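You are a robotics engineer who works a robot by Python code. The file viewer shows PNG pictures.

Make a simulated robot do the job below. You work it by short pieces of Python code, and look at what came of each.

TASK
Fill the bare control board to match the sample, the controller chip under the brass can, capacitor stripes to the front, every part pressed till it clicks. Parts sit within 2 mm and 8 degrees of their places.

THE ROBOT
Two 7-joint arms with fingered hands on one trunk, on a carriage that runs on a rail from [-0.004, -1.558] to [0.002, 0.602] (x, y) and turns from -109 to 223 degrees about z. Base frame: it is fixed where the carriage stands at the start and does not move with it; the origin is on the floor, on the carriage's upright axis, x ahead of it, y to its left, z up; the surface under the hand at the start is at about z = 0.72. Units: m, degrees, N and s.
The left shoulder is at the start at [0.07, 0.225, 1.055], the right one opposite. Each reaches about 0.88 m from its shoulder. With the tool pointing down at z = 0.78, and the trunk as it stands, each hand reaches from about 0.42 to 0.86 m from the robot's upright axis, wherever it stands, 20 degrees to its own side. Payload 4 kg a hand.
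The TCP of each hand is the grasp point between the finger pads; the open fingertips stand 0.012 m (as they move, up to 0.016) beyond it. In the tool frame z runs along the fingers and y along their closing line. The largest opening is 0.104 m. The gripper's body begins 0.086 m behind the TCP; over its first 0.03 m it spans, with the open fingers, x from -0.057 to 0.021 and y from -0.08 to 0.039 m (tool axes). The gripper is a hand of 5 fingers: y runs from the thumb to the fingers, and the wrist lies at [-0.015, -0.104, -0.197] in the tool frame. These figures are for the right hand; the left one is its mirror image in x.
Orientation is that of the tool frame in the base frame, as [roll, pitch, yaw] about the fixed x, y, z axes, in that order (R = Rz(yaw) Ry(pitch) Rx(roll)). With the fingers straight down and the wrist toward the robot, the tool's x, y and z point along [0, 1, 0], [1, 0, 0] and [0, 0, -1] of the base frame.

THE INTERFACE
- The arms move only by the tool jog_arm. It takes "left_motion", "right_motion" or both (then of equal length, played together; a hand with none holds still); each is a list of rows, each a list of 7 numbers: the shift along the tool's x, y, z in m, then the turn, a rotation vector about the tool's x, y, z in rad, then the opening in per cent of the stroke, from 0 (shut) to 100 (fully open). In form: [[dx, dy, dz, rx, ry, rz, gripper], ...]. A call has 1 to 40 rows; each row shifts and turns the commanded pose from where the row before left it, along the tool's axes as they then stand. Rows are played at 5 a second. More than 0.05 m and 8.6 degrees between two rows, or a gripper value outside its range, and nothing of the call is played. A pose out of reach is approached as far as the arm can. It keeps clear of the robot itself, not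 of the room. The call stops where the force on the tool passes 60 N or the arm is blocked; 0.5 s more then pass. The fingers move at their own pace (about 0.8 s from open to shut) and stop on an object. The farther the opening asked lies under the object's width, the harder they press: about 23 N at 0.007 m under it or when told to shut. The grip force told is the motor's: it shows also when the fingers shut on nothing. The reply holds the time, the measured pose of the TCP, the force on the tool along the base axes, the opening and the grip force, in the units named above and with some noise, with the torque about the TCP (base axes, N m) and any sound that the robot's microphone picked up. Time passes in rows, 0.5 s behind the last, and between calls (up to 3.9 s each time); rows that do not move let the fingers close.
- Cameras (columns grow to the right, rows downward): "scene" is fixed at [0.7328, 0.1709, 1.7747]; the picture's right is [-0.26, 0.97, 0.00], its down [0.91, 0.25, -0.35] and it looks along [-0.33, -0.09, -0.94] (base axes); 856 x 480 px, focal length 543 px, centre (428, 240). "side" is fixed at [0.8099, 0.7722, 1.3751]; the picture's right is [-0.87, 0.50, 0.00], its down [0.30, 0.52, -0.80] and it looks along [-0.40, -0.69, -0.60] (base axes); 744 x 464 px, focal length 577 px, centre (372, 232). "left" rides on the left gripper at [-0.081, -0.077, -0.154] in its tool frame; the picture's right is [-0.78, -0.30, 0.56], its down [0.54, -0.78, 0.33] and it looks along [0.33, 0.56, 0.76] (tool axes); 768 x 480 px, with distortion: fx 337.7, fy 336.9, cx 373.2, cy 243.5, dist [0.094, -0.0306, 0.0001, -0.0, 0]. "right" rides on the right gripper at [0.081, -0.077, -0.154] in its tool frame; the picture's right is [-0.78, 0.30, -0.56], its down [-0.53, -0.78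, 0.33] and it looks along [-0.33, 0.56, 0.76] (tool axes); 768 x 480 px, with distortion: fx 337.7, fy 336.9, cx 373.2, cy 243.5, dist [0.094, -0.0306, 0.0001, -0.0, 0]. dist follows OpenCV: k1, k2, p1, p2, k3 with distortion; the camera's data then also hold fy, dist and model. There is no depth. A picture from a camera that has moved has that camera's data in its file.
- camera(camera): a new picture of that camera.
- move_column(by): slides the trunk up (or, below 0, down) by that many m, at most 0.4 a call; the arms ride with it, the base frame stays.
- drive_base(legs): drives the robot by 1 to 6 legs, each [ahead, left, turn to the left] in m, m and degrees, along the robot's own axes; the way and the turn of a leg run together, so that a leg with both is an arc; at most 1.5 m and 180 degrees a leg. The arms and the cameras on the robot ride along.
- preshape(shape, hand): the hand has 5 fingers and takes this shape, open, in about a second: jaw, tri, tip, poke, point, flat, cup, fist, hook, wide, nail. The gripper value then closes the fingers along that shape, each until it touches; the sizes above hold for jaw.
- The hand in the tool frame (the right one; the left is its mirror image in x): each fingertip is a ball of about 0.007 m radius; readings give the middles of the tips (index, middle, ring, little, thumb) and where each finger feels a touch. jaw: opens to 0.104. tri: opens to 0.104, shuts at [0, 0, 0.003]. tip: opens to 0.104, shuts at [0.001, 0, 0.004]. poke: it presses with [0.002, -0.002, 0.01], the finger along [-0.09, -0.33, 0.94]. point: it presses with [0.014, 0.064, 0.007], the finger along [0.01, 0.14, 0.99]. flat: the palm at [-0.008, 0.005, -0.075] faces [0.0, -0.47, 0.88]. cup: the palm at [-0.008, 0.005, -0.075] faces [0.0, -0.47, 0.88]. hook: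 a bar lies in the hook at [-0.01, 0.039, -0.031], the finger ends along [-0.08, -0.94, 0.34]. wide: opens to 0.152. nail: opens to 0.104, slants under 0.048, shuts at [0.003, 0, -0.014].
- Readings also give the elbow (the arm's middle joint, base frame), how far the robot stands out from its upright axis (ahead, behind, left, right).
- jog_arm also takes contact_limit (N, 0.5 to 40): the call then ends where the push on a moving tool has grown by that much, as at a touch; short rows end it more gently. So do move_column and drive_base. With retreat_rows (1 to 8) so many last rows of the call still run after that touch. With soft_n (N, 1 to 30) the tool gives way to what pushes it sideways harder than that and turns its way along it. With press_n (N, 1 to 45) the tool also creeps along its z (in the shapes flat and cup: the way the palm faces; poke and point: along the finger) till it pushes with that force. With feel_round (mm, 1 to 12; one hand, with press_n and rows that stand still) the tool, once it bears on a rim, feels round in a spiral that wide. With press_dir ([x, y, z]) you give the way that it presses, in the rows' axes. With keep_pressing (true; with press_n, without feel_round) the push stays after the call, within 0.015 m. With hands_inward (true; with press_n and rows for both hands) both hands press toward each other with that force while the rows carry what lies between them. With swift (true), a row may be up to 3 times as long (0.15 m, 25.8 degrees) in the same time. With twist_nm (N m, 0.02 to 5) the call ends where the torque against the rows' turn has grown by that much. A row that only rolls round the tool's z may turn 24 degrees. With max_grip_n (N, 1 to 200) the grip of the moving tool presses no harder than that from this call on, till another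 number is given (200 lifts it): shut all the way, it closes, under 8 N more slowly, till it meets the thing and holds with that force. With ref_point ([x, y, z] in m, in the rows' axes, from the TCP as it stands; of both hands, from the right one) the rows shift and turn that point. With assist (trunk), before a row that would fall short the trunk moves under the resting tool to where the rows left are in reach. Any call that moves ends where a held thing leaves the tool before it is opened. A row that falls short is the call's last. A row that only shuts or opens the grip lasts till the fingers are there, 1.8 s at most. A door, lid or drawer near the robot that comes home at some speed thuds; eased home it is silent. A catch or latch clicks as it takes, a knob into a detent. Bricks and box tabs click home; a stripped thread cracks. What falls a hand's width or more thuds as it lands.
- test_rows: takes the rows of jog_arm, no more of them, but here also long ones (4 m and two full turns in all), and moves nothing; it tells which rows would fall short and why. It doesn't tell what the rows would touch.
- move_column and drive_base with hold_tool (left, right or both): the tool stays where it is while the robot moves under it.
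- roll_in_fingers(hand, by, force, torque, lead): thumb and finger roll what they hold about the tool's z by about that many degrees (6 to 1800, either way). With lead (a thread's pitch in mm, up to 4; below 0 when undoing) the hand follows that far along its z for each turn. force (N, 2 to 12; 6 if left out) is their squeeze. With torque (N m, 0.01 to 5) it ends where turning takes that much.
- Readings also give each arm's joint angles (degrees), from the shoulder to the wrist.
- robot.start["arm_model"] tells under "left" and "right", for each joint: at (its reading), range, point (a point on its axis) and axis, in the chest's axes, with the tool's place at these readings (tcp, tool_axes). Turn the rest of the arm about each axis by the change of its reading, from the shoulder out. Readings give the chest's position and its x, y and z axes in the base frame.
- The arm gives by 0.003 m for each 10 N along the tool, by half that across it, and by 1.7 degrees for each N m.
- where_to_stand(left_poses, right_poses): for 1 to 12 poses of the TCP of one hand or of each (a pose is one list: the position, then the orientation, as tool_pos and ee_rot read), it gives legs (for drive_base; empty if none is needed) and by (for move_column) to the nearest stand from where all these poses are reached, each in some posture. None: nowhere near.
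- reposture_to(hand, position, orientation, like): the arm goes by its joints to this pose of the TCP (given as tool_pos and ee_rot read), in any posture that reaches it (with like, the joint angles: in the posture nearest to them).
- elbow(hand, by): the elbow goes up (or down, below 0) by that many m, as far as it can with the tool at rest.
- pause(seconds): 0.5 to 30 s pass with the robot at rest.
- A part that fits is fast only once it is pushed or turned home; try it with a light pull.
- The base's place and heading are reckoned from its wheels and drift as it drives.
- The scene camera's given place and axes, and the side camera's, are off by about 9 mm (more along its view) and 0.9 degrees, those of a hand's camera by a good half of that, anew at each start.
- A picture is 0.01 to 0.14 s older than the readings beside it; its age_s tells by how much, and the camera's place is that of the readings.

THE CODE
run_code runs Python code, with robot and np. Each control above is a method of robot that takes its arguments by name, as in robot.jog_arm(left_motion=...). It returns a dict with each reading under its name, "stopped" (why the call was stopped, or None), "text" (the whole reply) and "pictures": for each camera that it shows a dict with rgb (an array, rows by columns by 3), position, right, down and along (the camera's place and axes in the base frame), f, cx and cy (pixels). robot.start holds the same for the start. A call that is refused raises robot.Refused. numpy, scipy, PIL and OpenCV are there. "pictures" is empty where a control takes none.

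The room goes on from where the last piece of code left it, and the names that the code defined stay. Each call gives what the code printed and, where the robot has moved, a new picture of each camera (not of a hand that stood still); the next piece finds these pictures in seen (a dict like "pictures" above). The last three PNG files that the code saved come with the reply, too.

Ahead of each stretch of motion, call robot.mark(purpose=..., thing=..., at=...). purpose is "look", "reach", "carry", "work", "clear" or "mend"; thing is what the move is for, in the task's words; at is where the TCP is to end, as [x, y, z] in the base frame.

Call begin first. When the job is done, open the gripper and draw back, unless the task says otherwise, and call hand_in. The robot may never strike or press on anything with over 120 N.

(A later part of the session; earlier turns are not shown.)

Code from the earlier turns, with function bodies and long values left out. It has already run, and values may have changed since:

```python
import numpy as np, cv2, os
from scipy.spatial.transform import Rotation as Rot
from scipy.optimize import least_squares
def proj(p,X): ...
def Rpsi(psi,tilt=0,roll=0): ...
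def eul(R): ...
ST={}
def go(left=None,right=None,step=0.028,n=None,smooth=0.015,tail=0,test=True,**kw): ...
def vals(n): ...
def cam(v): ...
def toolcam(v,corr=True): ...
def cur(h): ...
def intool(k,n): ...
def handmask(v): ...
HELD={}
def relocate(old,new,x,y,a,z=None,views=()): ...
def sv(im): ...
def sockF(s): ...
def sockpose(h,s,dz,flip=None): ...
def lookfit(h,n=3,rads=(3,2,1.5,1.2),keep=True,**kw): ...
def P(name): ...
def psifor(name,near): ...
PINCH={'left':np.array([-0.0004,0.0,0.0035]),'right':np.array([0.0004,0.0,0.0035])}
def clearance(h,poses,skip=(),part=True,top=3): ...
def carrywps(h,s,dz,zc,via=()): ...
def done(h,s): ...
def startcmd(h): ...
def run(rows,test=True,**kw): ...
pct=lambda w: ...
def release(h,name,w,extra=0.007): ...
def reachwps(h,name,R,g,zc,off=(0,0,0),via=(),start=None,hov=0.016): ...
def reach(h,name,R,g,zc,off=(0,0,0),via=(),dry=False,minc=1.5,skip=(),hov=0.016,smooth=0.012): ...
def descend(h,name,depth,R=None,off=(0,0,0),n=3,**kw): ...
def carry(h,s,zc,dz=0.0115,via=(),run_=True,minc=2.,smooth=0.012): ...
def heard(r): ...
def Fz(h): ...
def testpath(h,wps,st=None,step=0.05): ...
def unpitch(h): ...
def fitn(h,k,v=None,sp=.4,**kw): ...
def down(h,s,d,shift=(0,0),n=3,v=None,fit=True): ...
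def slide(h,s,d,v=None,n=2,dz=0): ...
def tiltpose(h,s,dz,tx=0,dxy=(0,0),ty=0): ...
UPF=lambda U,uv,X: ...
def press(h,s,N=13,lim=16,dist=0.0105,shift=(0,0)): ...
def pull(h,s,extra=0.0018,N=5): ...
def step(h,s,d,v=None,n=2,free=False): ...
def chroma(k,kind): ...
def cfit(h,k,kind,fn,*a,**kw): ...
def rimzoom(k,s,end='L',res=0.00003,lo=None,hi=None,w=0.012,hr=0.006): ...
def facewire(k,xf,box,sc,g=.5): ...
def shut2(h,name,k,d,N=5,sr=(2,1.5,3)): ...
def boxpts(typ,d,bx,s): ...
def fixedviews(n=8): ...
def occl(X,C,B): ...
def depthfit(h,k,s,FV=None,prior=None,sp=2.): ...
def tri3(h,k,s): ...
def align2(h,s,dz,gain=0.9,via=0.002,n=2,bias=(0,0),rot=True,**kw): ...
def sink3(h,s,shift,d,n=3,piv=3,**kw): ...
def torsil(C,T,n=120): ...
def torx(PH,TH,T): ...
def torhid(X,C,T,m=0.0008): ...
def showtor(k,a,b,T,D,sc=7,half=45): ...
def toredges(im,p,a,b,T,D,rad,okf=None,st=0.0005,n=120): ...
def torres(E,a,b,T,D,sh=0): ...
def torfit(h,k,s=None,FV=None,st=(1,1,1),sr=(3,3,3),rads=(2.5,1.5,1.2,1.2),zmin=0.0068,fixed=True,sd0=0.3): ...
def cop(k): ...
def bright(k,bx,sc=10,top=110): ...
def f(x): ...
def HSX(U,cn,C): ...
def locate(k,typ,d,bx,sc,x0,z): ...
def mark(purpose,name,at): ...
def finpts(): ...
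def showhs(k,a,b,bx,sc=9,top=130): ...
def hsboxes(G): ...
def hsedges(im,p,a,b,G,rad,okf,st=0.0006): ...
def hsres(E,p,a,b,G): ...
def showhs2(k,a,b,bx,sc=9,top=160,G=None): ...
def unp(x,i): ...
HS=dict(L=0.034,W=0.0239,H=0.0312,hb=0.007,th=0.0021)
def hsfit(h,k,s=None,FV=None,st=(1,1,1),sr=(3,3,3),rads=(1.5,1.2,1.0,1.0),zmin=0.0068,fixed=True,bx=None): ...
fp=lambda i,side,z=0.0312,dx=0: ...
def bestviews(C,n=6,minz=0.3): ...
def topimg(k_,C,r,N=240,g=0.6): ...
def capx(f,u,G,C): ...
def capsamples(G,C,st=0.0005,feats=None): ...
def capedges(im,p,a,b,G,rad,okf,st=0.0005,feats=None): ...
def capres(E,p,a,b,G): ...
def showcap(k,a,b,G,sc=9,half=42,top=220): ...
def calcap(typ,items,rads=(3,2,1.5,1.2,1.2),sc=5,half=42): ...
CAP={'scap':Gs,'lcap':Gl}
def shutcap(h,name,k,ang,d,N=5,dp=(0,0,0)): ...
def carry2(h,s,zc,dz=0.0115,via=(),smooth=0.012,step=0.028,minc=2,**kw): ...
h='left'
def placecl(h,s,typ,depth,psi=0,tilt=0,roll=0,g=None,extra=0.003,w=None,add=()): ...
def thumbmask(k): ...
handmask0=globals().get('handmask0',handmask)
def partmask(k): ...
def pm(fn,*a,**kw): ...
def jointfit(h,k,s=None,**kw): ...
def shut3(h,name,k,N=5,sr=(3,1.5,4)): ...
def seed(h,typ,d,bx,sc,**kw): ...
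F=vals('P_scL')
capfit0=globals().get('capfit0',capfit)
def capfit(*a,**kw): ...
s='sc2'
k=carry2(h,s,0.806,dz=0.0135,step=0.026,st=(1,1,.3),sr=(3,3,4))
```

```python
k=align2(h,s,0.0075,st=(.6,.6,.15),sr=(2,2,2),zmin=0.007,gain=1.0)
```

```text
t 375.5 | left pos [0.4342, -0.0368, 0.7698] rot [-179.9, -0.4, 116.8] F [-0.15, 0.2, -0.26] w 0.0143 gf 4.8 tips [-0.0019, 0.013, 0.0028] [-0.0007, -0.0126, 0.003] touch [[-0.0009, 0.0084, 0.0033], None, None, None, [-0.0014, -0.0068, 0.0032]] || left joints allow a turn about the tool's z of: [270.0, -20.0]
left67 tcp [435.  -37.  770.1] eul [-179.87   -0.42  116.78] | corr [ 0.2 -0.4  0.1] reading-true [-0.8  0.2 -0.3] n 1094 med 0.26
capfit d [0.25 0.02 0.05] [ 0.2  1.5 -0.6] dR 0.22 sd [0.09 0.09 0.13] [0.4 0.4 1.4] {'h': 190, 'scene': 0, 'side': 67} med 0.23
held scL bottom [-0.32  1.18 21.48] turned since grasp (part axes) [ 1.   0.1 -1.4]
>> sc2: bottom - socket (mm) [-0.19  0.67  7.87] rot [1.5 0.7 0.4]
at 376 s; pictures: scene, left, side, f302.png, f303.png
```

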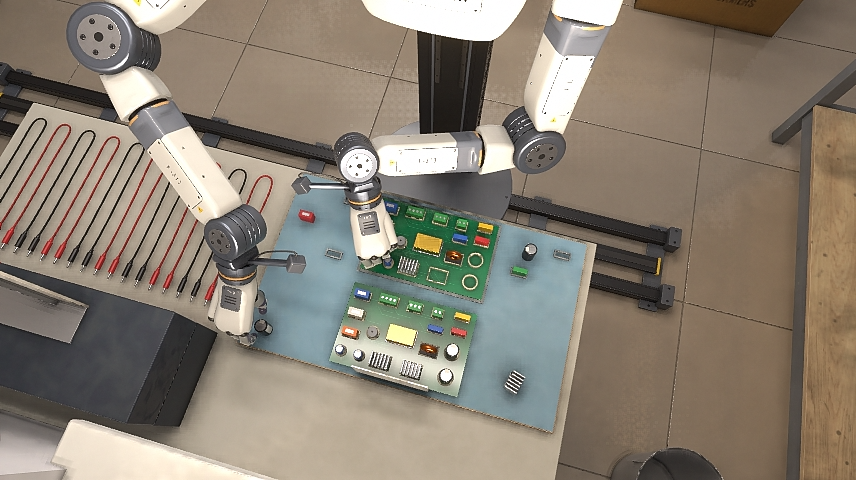

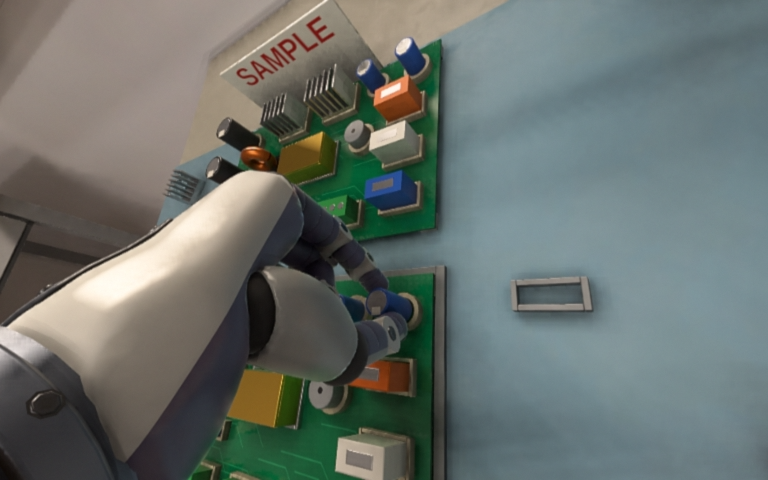

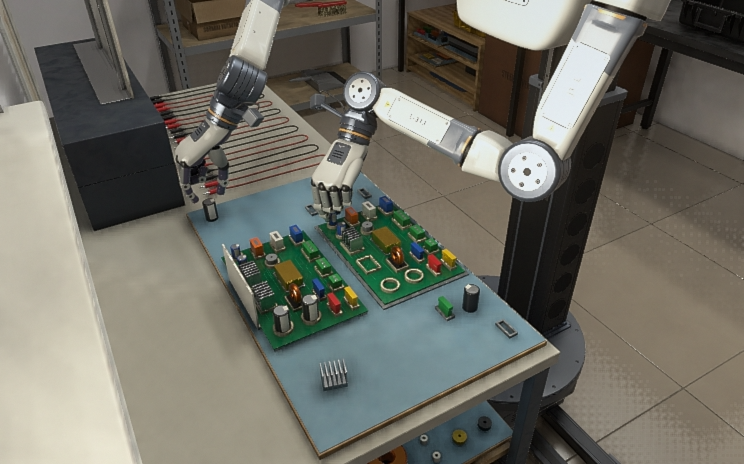

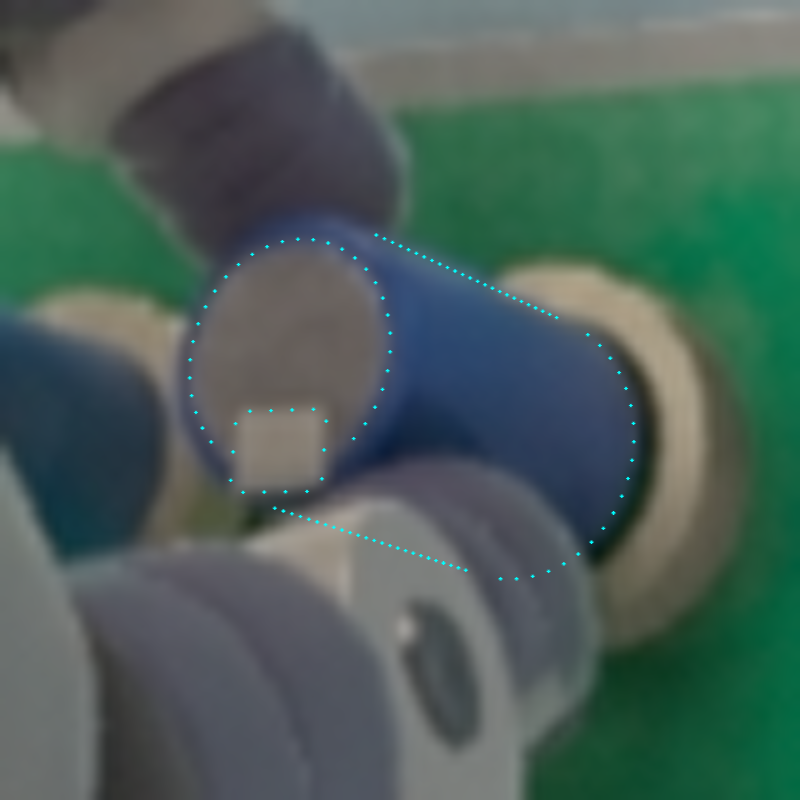

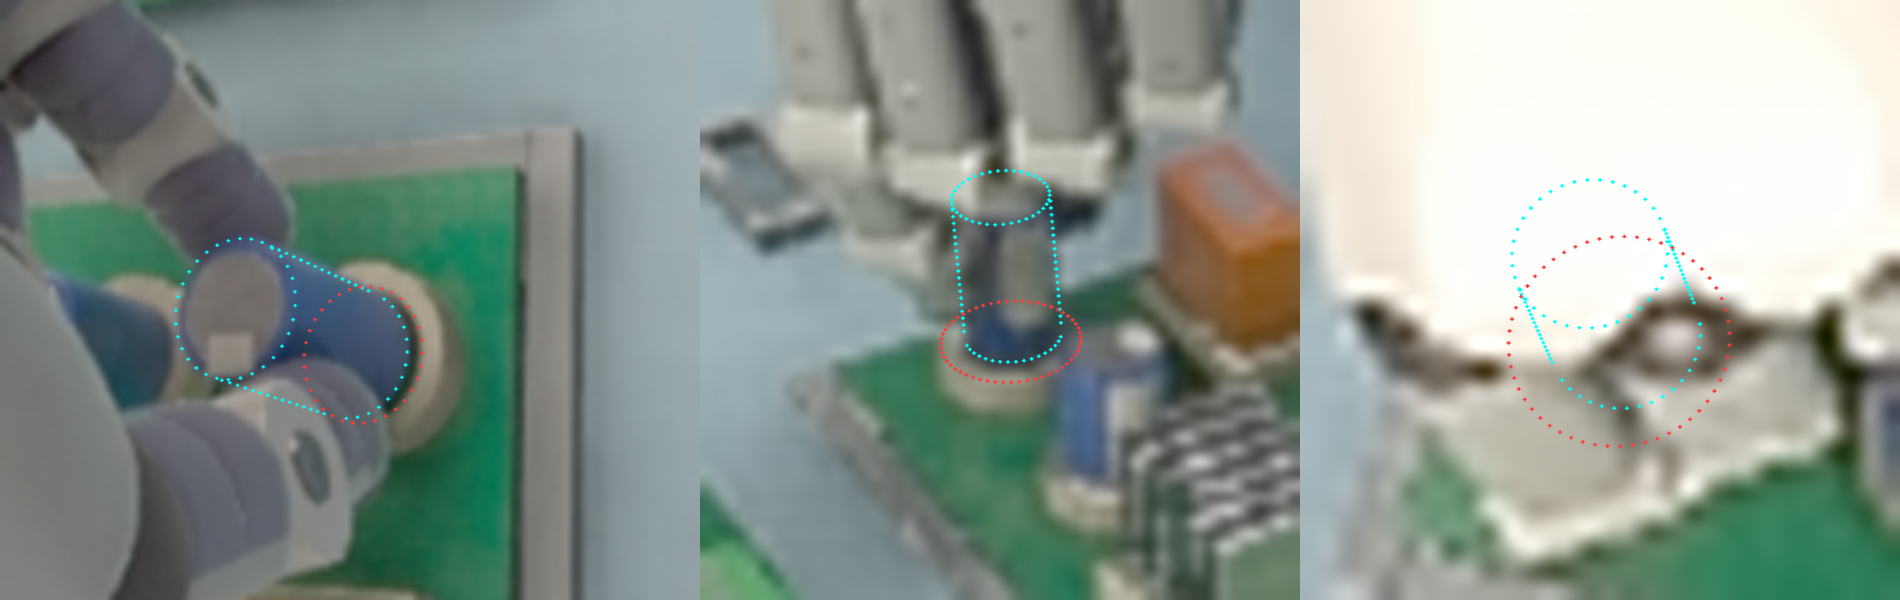

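```python
k=sink3(h,s,(0.15,-0.25),4.4,st=(.4,.4,.15),sr=(1,2,2),zmin=0.009)
```

```text
t 377.0 | left pos [0.4338, -0.0369, 0.7638] rot [-179.9, -0.4, 116.8] F [0.58, 0.2, 0.3] w 0.0148 gf 5.0 tips [-0.0002, 0.0139, 0.0043] [-0.0007, -0.0126, 0.003] touch [[-0.0003, 0.0082, 0.0043], None, None, None, [-0.0012, -0.0072, 0.0028]] || left joints allow a turn about the tool's z of: [270.0, -20.0]
left68 tcp [434.3 -37.1 765.3] eul [-179.91   -0.47  116.8 ] | corr [ 0.1 -0.7  0.2] reading-true [-0.5  0.2 -1.5] n 1083 med 0.24
capfit d [ 0.17  0.19 -0.06] [ 0.2 -1.1 -0.5] dR 0.13 sd [0.12 0.12 0.13] [0.6 0.6 1.4] {'h': 150, 'scene': 0, 'side': 41} med 0.16
held scL bottom [-0.49  1.3  21.41] turned since grasp (part axes) [-0.1 -0.2 -0.9]
>> sc2: bottom - socket (mm) [-0.7   0.47  3.14] rot [0.5 0.4 0.9]
at 377 s; pictures: scene, left, side, f304.png, f305.png
```

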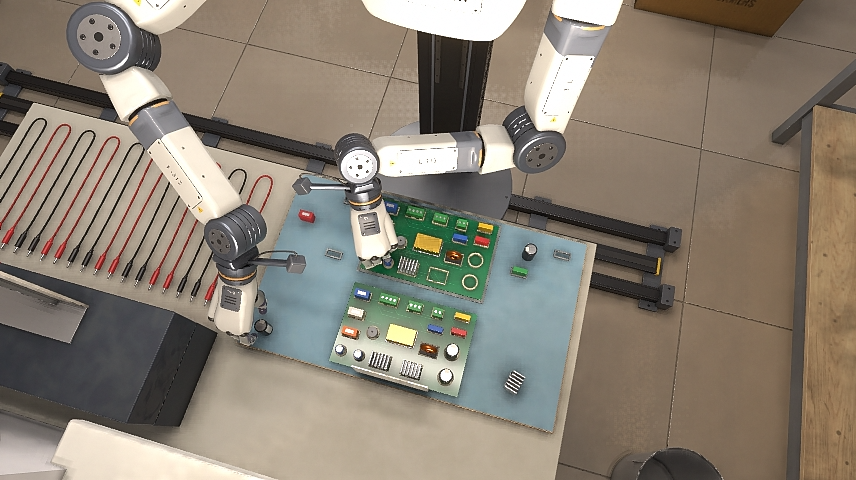

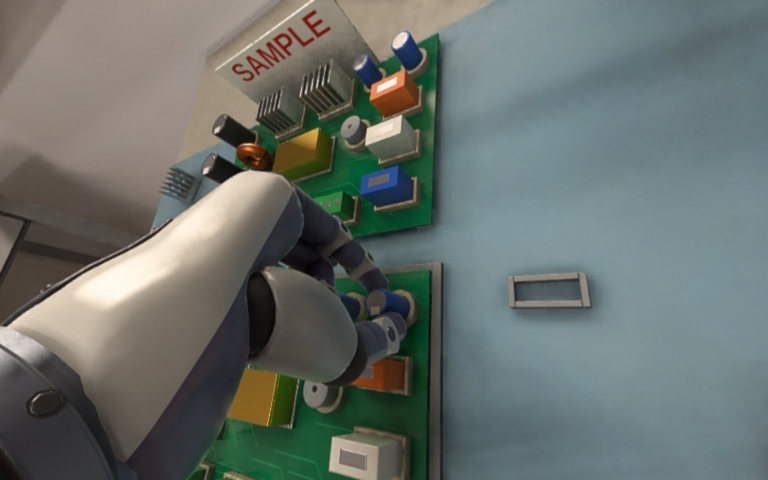

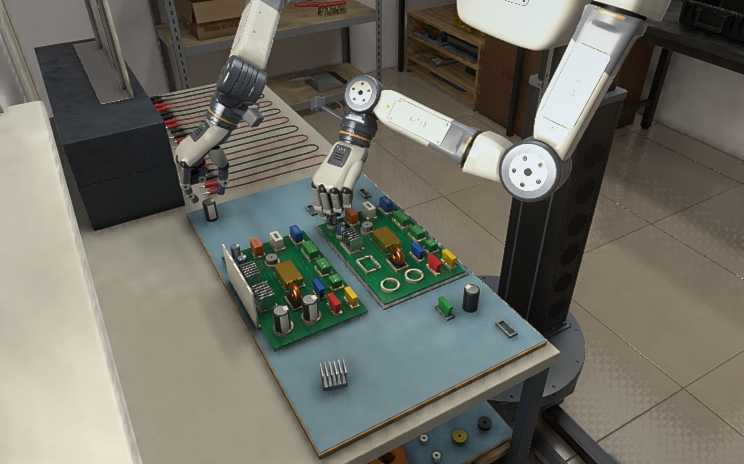

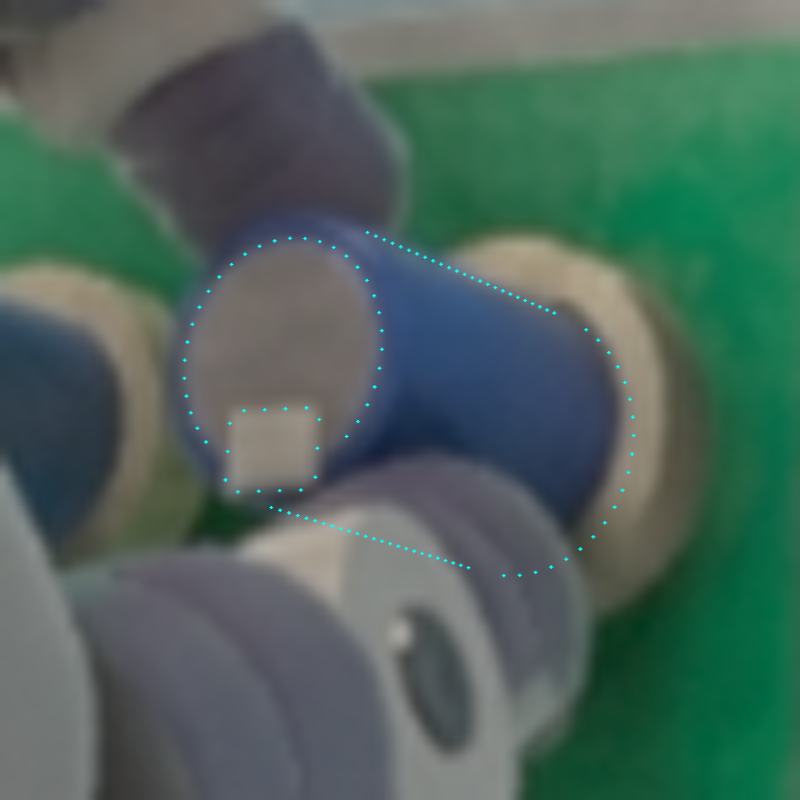

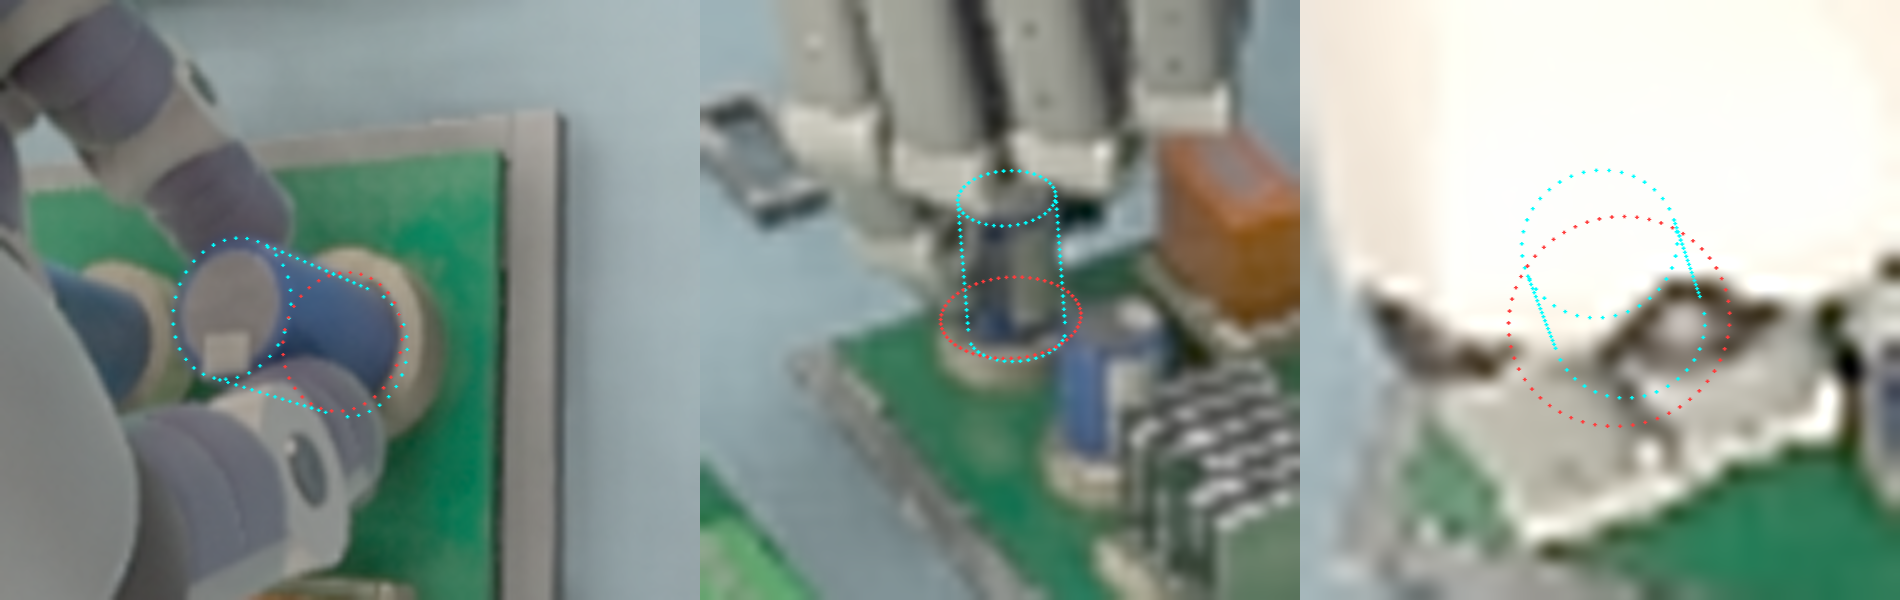

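```python
H=HELD[h]
r=press(h,s,N=10,dist=0.0085,lim=14,shift=(0.4,-0.1)); ok=heard(r)
if ok: pull(h,s,extra=0.0017)
k=lookfit(h,keep=False); t,R=toolcam(k); F=sockF(s); H['p']=R.T@(F[:3]-t); H['R']=R.T@np.eye(3); jointfit(h,k,s,st=(.4,.4,.7),sr=(1,1,8),zmin=0.009); print(ok)
```

```text
t 378.6 | left pos [0.4359, -0.0376, 0.7608] rot [-180.0, -0.3, 116.8] F [0.9, 0.6, 9.0] w 0.014 gf 10.2 tips [-0.0005, 0.0128, 0.0038] [0.0007, -0.0128, 0.0028] touch [[-0.001, 0.0091, 0.0044], None, None, None, [0.0, -0.0073, 0.0025]] || left joints allow a turn about the tool's z of: [270.0, -20.0] || heard: snap
t 380.1 | left pos [0.4349, -0.0369, 0.7621] rot [-179.9, -0.5, 116.8] F [0.16, -0.3, 1.2] w 0.0155 gf 5.4 tips [-0.0005, 0.0128, 0.0038] [-0.0003, -0.013, 0.0019] touch [[0.0002, 0.0087, 0.0038], None, None, None, [-0.0001, -0.0075, 0.0016]] || left joints allow a turn about the tool's z of: [270.0, -20.0]
left69 tcp [435.1 -37.4 762.3] eul [-179.9    -0.46  116.78] | corr [-0.5 -0.2 -0.4] reading-true [-0.2  0.5 -0.2] n 1066 med 0.23
capfit d [ 0.13 -0.13 -0.89] [0.6 0.9 1.1] dR -0.02 sd [0.17 0.18 0.29] [0.6 0.6 1.9] {'h': 146, 'scene': 0, 'side': 37} med 0.24
held scL bottom [-0.2   0.79 20.66] turned since grasp (part axes) [ 0.   0.3 -2.8]
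>> sc2: bottom - socket (mm) [-0.46  0.19  0.88] rot [ 0.5  0.9 -1. ]
['heard: snap']
at 380 s; pictures: scene, left, side, f306.png
```

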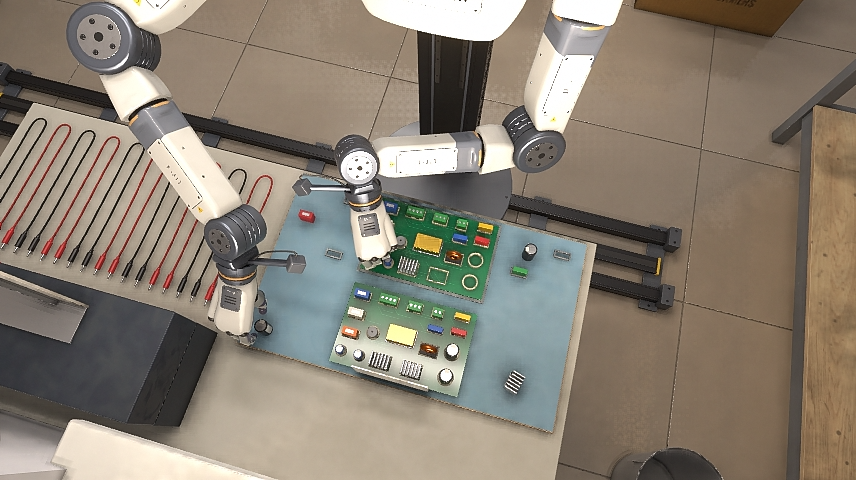

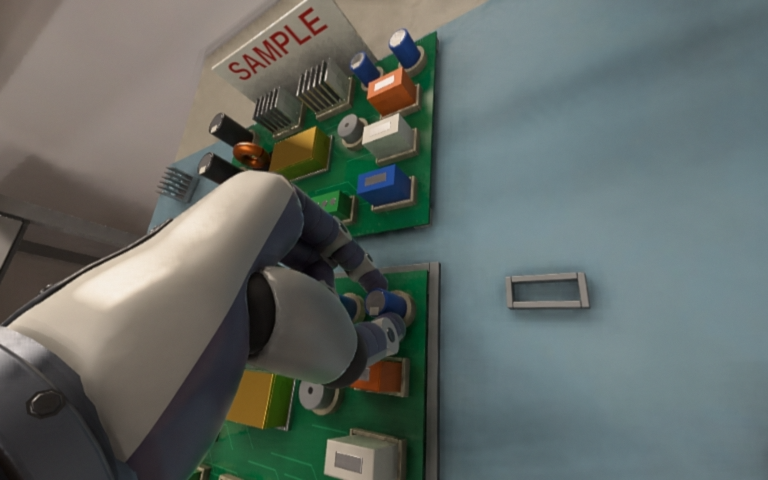

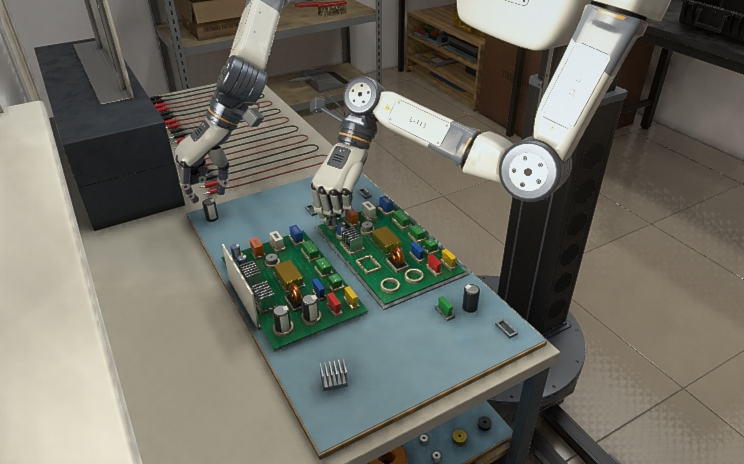

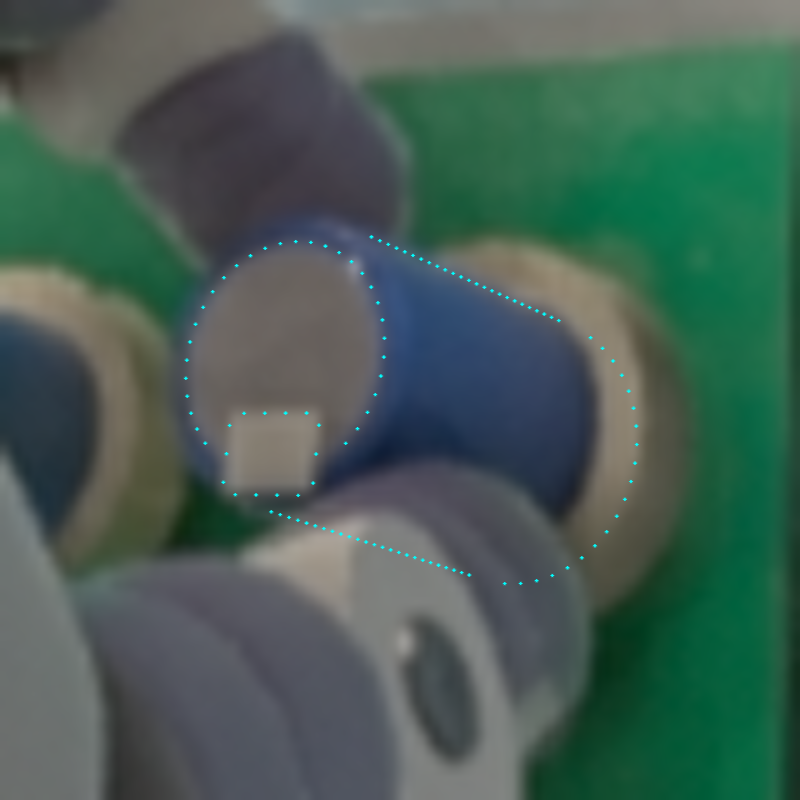

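```python
done(h,'sc2'); release(h,'scL',0.0145,0.0025)
R=Rpsi(psifor('hsL',70)); print(psifor('hsL',70))
placecl(h,'hs1','hs',0.0125,0,extra=0.006)
xy,zb,zt,a,typ=P('hsL'); clearance(h,[(np.r_[xy,zt-0.009],R,0.036)],skip=['P_hsL'])
w=reachwps(h,'hsL',R,pct(0.036),0.804,start=startcmd(h)); tt=testpath(h,w,startcmd(h))
k=reach(h,'hsL',R,pct(0.036),0.804,skip=['B_sc2','B_orange'])
if k:
    F=vals('P_hsL'); sv(showhs2(k,F[:3],Rot.from_euler('z',F[3]).as_matrix(),np.array((355,260,455,360)),9,140))
```

```text
t 380.9 | left pos [0.4349, -0.0369, 0.762] rot [-179.8, -0.5, 116.8] F [0.47, -0.08, 1.06] w 0.0173 gf 0.0 tips [-0.001, 0.015, 0.0036] [0.0001, -0.0154, 0.0029] touch [[0.0002, 0.009, 0.0034], None, None, None, [0.0, -0.0075, 0.0023]] || left joints allow a turn about the tool's z of: [270.0, -20.0]
74.1247982876581
hs1 depth 0.0125 psi 0 tilt 0 roll 0 clearance left [(4.2, 'B_tor.ring', (0, 8)), (13.7, 'B_tor', (0, 6))]
    open: clearance left [(0.1, 'B_tor.ring', (0, 8)), (9.9, 'B_tor', (0, 6))]
clearance left [(10.3, 'mat', (0, 6)), (68.2, 'S_lcapA', (0, 10)), (74.1, 'S_lcapB', (0, 10))]
every row is in reach
left fingertips at the last pose, as now bent (base frame): [[0.603, 0.304, 0.775], [0.59, 0.291, 0.836], [0.573, 0.292, 0.844], [0.561, 0.295, 0.849], [0.594, 0.276, 0.776]]
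clearance left [(10.6, 'P_hsL', (50, 0)), (14.8, 'B_hs2', (13, 6)), (16.3, 'B_sc1', (1, 0))]
t 384.3 | left pos [0.5977, 0.2912, 0.78] rot [-179.8, -0.2, 164.2] F [0.4, 0.1, 0.1] w 0.0362 gf 0.1 tips [0.0002, 0.0255, 0.0041] [0.0, -0.0266, 0.0029] touch None || left joints allow a turn about the tool's z of: [190.0, -70.0]
left70 tcp [597.9 289.7 779.2] eul [-1.7968e+02 -4.0000e-02  1.6425e+02] | corr [-0.8  0.   0.2] reading-true [-0.2  1.5  0.8] n 65 med 0.29
top in tool (array([-1. ,  0.3, 14.5]), np.float64(-180.1))
at 384 s; pictures: scene, left, side, f307.png, f308.png
```

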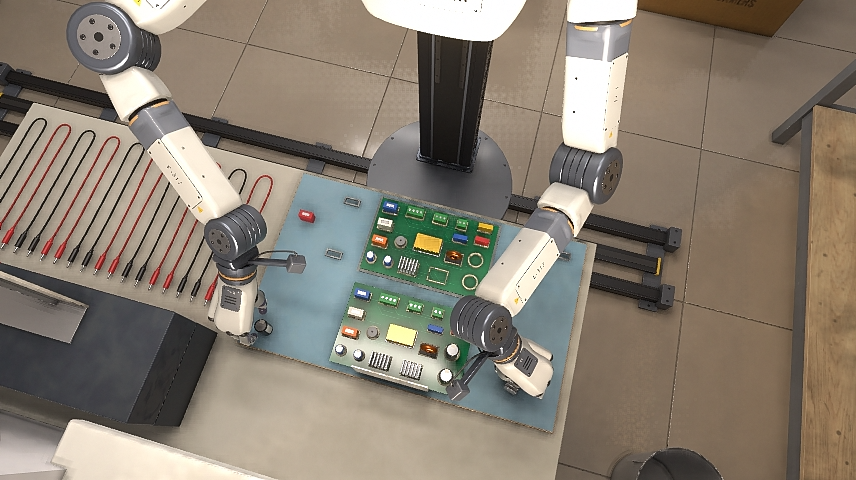

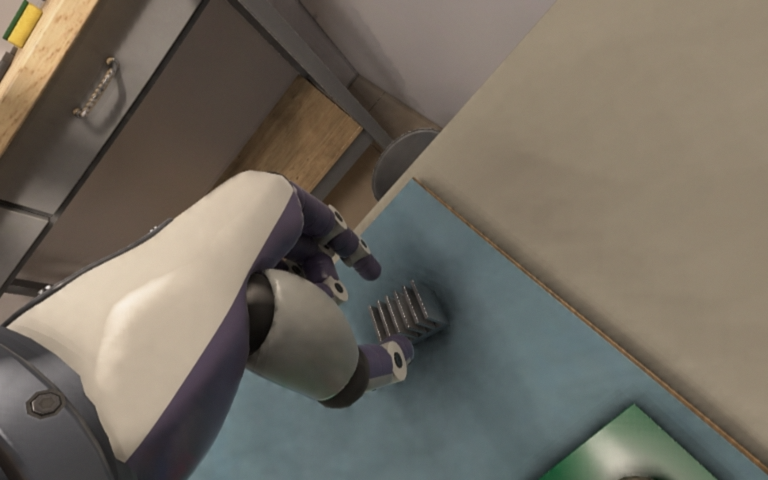

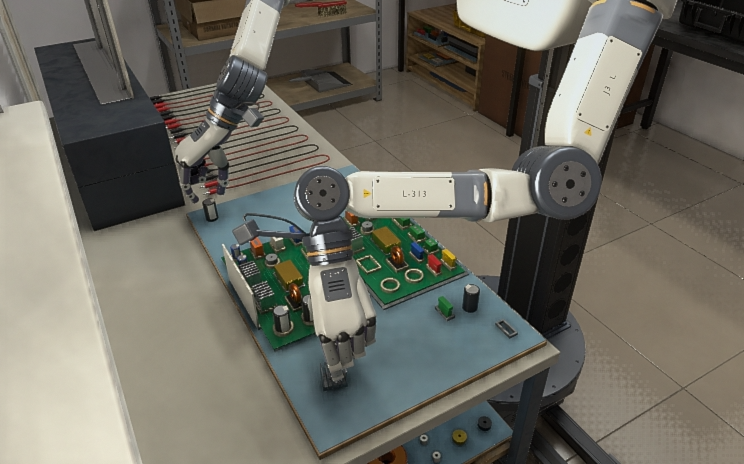

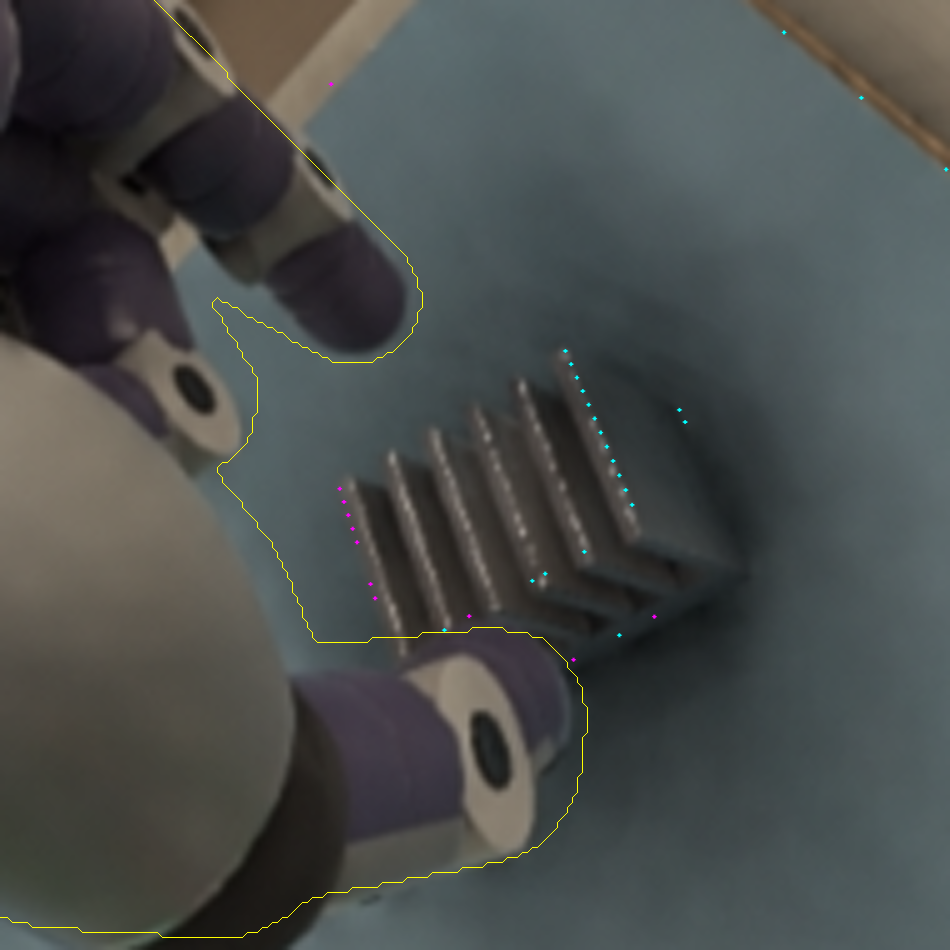

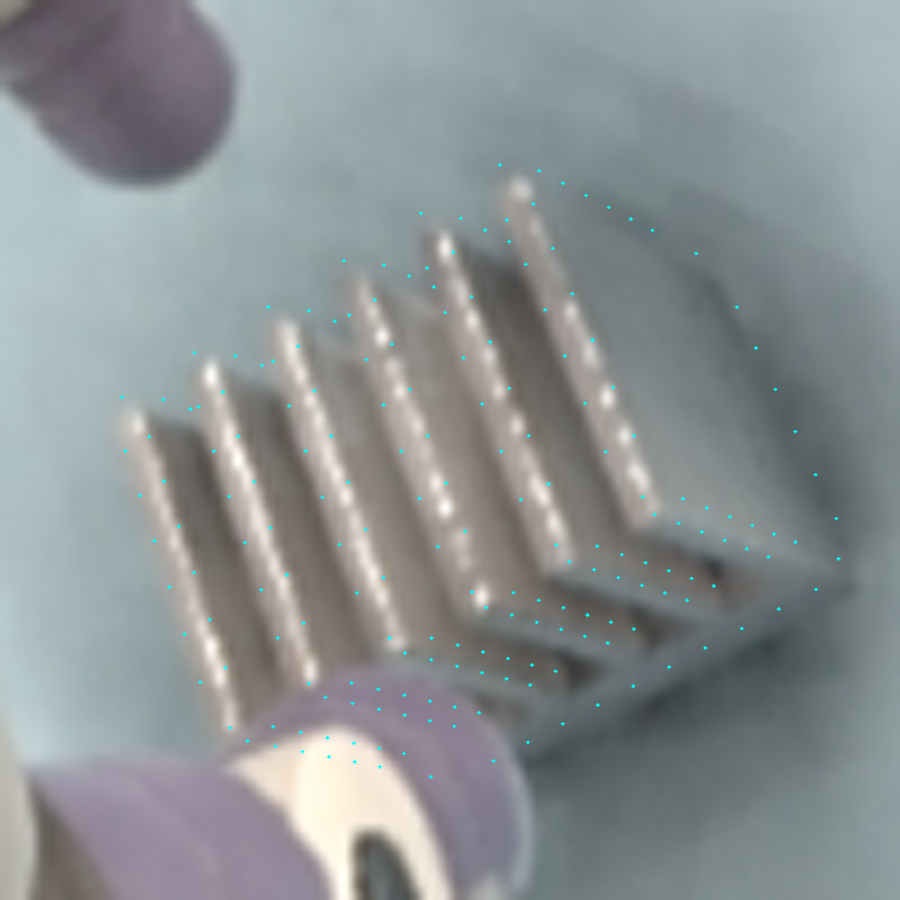

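```python
import inspect
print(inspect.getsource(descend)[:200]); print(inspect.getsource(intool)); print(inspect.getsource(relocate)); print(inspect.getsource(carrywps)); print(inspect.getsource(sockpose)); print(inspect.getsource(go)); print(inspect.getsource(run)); print(HS, PINCH, k, vals('P_hsL'), P('hsL'))
t,R=toolcam(k); F=vals('P_hsL'); a_=F[:3]; b_=Rot.from_euler('z',F[3]).as_matrix()
sv(showhs2(k,a_,b_,np.array((355,260,455,360)),9,200)); sv(bright(k,np.array((0,0,768,480)),1,200))
```

```text
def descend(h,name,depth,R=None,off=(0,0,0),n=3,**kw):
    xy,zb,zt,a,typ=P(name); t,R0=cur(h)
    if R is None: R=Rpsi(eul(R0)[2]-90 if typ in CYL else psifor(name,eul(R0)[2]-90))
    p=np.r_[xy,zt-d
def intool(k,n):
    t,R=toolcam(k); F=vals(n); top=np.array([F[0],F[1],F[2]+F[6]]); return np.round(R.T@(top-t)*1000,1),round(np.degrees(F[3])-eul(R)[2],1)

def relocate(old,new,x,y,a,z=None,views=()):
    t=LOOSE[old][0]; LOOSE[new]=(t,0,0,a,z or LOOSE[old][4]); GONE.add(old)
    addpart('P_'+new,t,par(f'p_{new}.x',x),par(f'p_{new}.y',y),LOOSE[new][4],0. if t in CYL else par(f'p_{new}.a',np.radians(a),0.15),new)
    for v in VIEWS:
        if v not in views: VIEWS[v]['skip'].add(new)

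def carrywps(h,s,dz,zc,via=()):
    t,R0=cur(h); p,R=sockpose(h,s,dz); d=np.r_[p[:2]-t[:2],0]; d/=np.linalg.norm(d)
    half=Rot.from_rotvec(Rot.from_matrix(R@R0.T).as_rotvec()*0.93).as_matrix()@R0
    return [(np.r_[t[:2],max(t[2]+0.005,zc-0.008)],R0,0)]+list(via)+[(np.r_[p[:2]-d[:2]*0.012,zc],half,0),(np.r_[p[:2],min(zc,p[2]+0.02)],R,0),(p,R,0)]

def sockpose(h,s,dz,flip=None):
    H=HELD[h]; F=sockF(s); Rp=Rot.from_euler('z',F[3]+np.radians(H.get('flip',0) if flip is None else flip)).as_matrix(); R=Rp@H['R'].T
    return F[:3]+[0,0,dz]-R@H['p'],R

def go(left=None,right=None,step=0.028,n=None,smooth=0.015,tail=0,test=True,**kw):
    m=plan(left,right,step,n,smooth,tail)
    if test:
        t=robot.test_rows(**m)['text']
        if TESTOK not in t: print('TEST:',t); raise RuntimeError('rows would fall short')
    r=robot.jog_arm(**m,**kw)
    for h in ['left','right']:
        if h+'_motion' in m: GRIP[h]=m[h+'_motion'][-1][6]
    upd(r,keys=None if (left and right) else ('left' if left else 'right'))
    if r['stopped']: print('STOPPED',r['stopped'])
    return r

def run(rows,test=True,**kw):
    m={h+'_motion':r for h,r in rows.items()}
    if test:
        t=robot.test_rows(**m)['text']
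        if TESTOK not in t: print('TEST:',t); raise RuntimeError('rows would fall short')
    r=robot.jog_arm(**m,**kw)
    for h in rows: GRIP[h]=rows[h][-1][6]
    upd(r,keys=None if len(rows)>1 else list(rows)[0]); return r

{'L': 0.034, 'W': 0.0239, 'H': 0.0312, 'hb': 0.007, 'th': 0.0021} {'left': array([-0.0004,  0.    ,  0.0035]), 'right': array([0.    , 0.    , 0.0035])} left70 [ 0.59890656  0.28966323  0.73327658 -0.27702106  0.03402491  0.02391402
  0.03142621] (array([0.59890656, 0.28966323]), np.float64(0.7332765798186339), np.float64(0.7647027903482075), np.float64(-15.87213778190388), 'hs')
at 384 s; pictures: f309.png, f310.png
```

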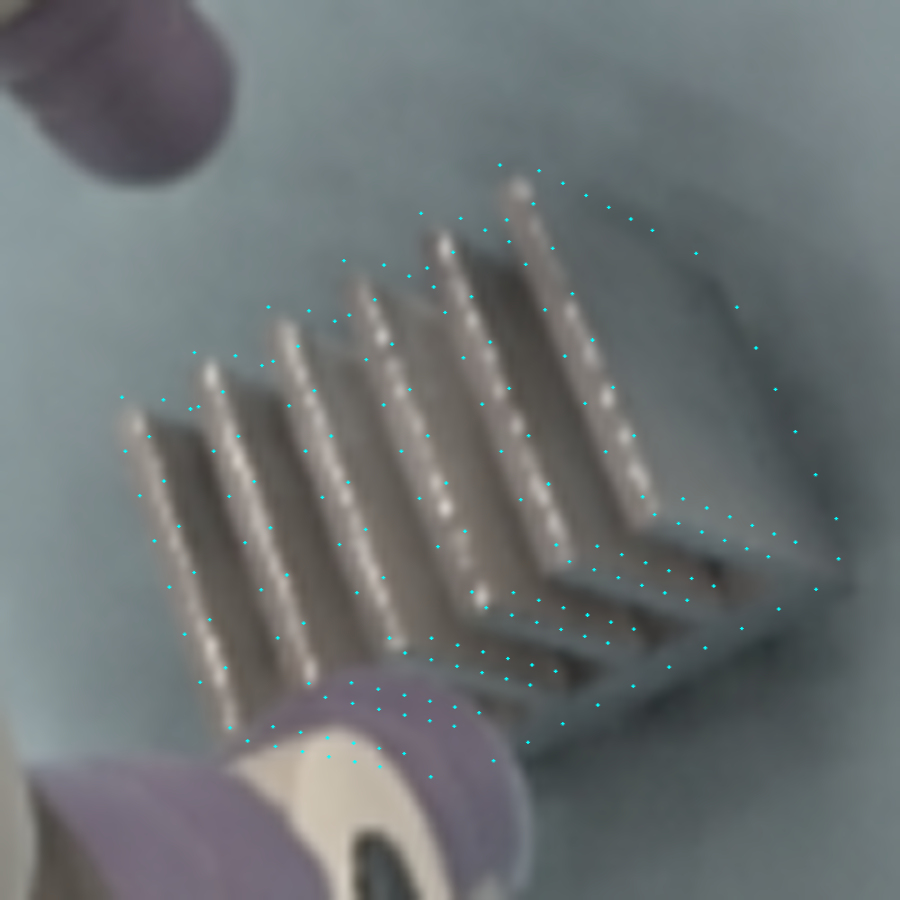

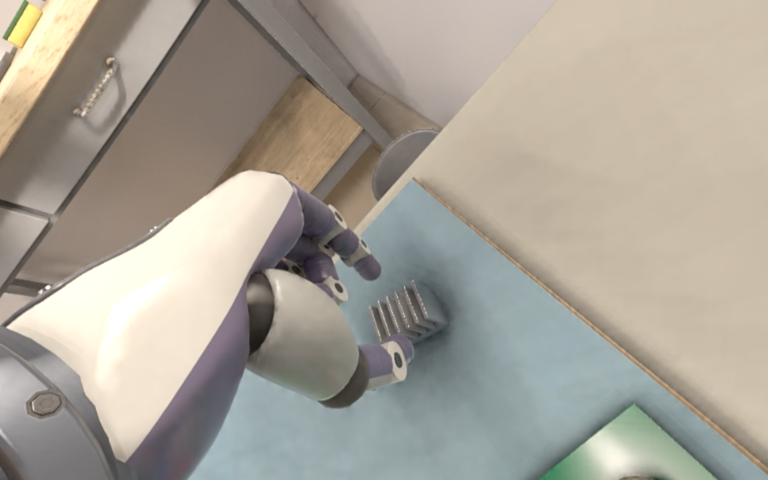

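```python
bx=np.array((355,260,455,360)); sc=9
t,R=toolcam(k); p=cam(k); F=vals('P_hsL').copy()
def pp(u): return (np.array(u)+.5)/sc-.5+bx[:2]
xs=np.linspace(-HS['L']/2+HS['th']/2,HS['L']/2-HS['th']/2,6)
idx=[(518,182),(443,237),(364,282),(287,323),(210,366),(132,413)]; thb=[(652,522),(566,562),(484,606),(402,648)]
b_=Rot.from_euler('z',F[3]).as_matrix()
for sx in (1,-1):
  for sy in (1,-1):
    X=[(sx*xs[i],sy*HS['W']/2,HS['H']) for i in range(6)]+[(sx*xs[i],-sy*HS['W']/2,HS['H']) for i in range(4)]
    Q=np.array([pp(u) for u in idx+thb]); X=np.array(X)
    r0=proj(p,X@b_.T+F[:3])-Q
    if np.abs(r0).mean()<5:
        def f(x): return np.r_[(proj(p,X@Rot.from_euler('z',F[3]+x[3]).as_matrix().T+F[:3]+x[:3])-Q).ravel()/0.4,x[2]/0.0007]
        o=least_squares(f,np.zeros(4),x_scale=[1e-3]*3+[.02]); print(sx,sy,np.round(o.x[:3]*1000,2),np.degrees(o.x[3]),np.round(o.fun*.4,1))
        top=F[:3]+o.x[:3]+[0,0,HS['H']]; print('top in tool',np.round(R.T@(top-t)*1000,2), 'yaw',np.degrees(F[3]+o.x[3])-eul(R)[2]); hsd=o.x.copy(); SXY=(sx,sy)
print(np.round(eul(R),2), np.round(cur(h)[0]*1000,1),np.round(t*1000,1))
```

```text
-1 1 [-0.31 -0.92 -1.27] -0.8283592725944543 [-0.1  0.2 -0.6 -0.7 -0.5 -0.6 -0.3 -0.2 -0.1 -0.   0.5 -0.5  0.5 -0.3
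  0.4  0.4  0.   0.6 -0.1  0.8 -0.7]
top in tool [-0.96 -0.66 16.01] yaw -180.9480806172253
[-1.7968e+02 -4.0000e-02  1.6425e+02] [597.9 289.7 779.2] [597.9 289.7 779.2]
at 384 s; pictures: none, as the robot has not moved
```

```python
R=cur(h)[1]
descend(h,'hsL',0.0135,off=-0.0011*R[:,1],contact_limit=2.5)
k=lookfit(h,keep=False); t,R=toolcam(k); F=vals('P_hsL'); print(intool(k,'P_hsL'))
a_=F[:3]+hsd[:3]; b_=Rot.from_euler('z',F[3]+hsd[3]).as_matrix()
sv(showhs2(k,a_,b_,np.array((345,240,445,340)),9,200)); print(ST['text'][-600:] if 'text' in ST else '')
```

```text
clearance left [(9.2, 'mat', (50, 6)), (67.0, 'S_lcapA', (50, 10)), (73.2, 'S_lcapB', (50, 10))]
t 385.6 | left pos [0.5995, 0.2903, 0.7553] rot [180.0, 0.3, 164.2] F [-0.9, -0.6, 0.0] w 0.0362 gf 0.0 tips [0.0002, 0.0255, 0.0041] [0.0, -0.0266, 0.0029] touch None || left joints allow a turn about the tool's z of: [180.0, -60.0]
left71 tcp [598.7 289.6 754.7] eul [179.96   0.32 164.16] | corr [-0.4  0.6 -0. ] reading-true [0.8 0.7 0.6] n 73 med 0.17
(array([ -0.3,   0.1, -10. ]), np.float64(-180.0))
t_grasp_force: 0.0
right_shape: tip
right_fingertips: [[0.0019, 0.024, 0.0043], [-0.0092, -0.0045, -0.047], [-0.0256, -0.0071, -0.0555], [-0.0371, -0.0085, -0.0612], [-0.0008, -0.0251, 0.0026]]
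right_joint angles: [69.1, 38.4, -102.3, 85.0, 33.8, -47.0, 76.0]
right_elbow: [0.328, -0.4203, 1.1299]
left joints allow a turn about the tool's z of: [180.0, -60.0]
trunk travel left (down, up): [-0.73, 0.21]
robot x, y, heading: [0.0028, 0.0016, -0.2]
stands out: [0.672, 0.228, 0.822, 1.779]
chest position: [0.001, 0.0006, 1.2354]
chest axes: [[1.0, 0.0, -0.0001], [0.0, 1.0, 0.0], [0.0001, 0.0, 1.0]]
at 386 s; pictures: scene, left, side, f311.png
```

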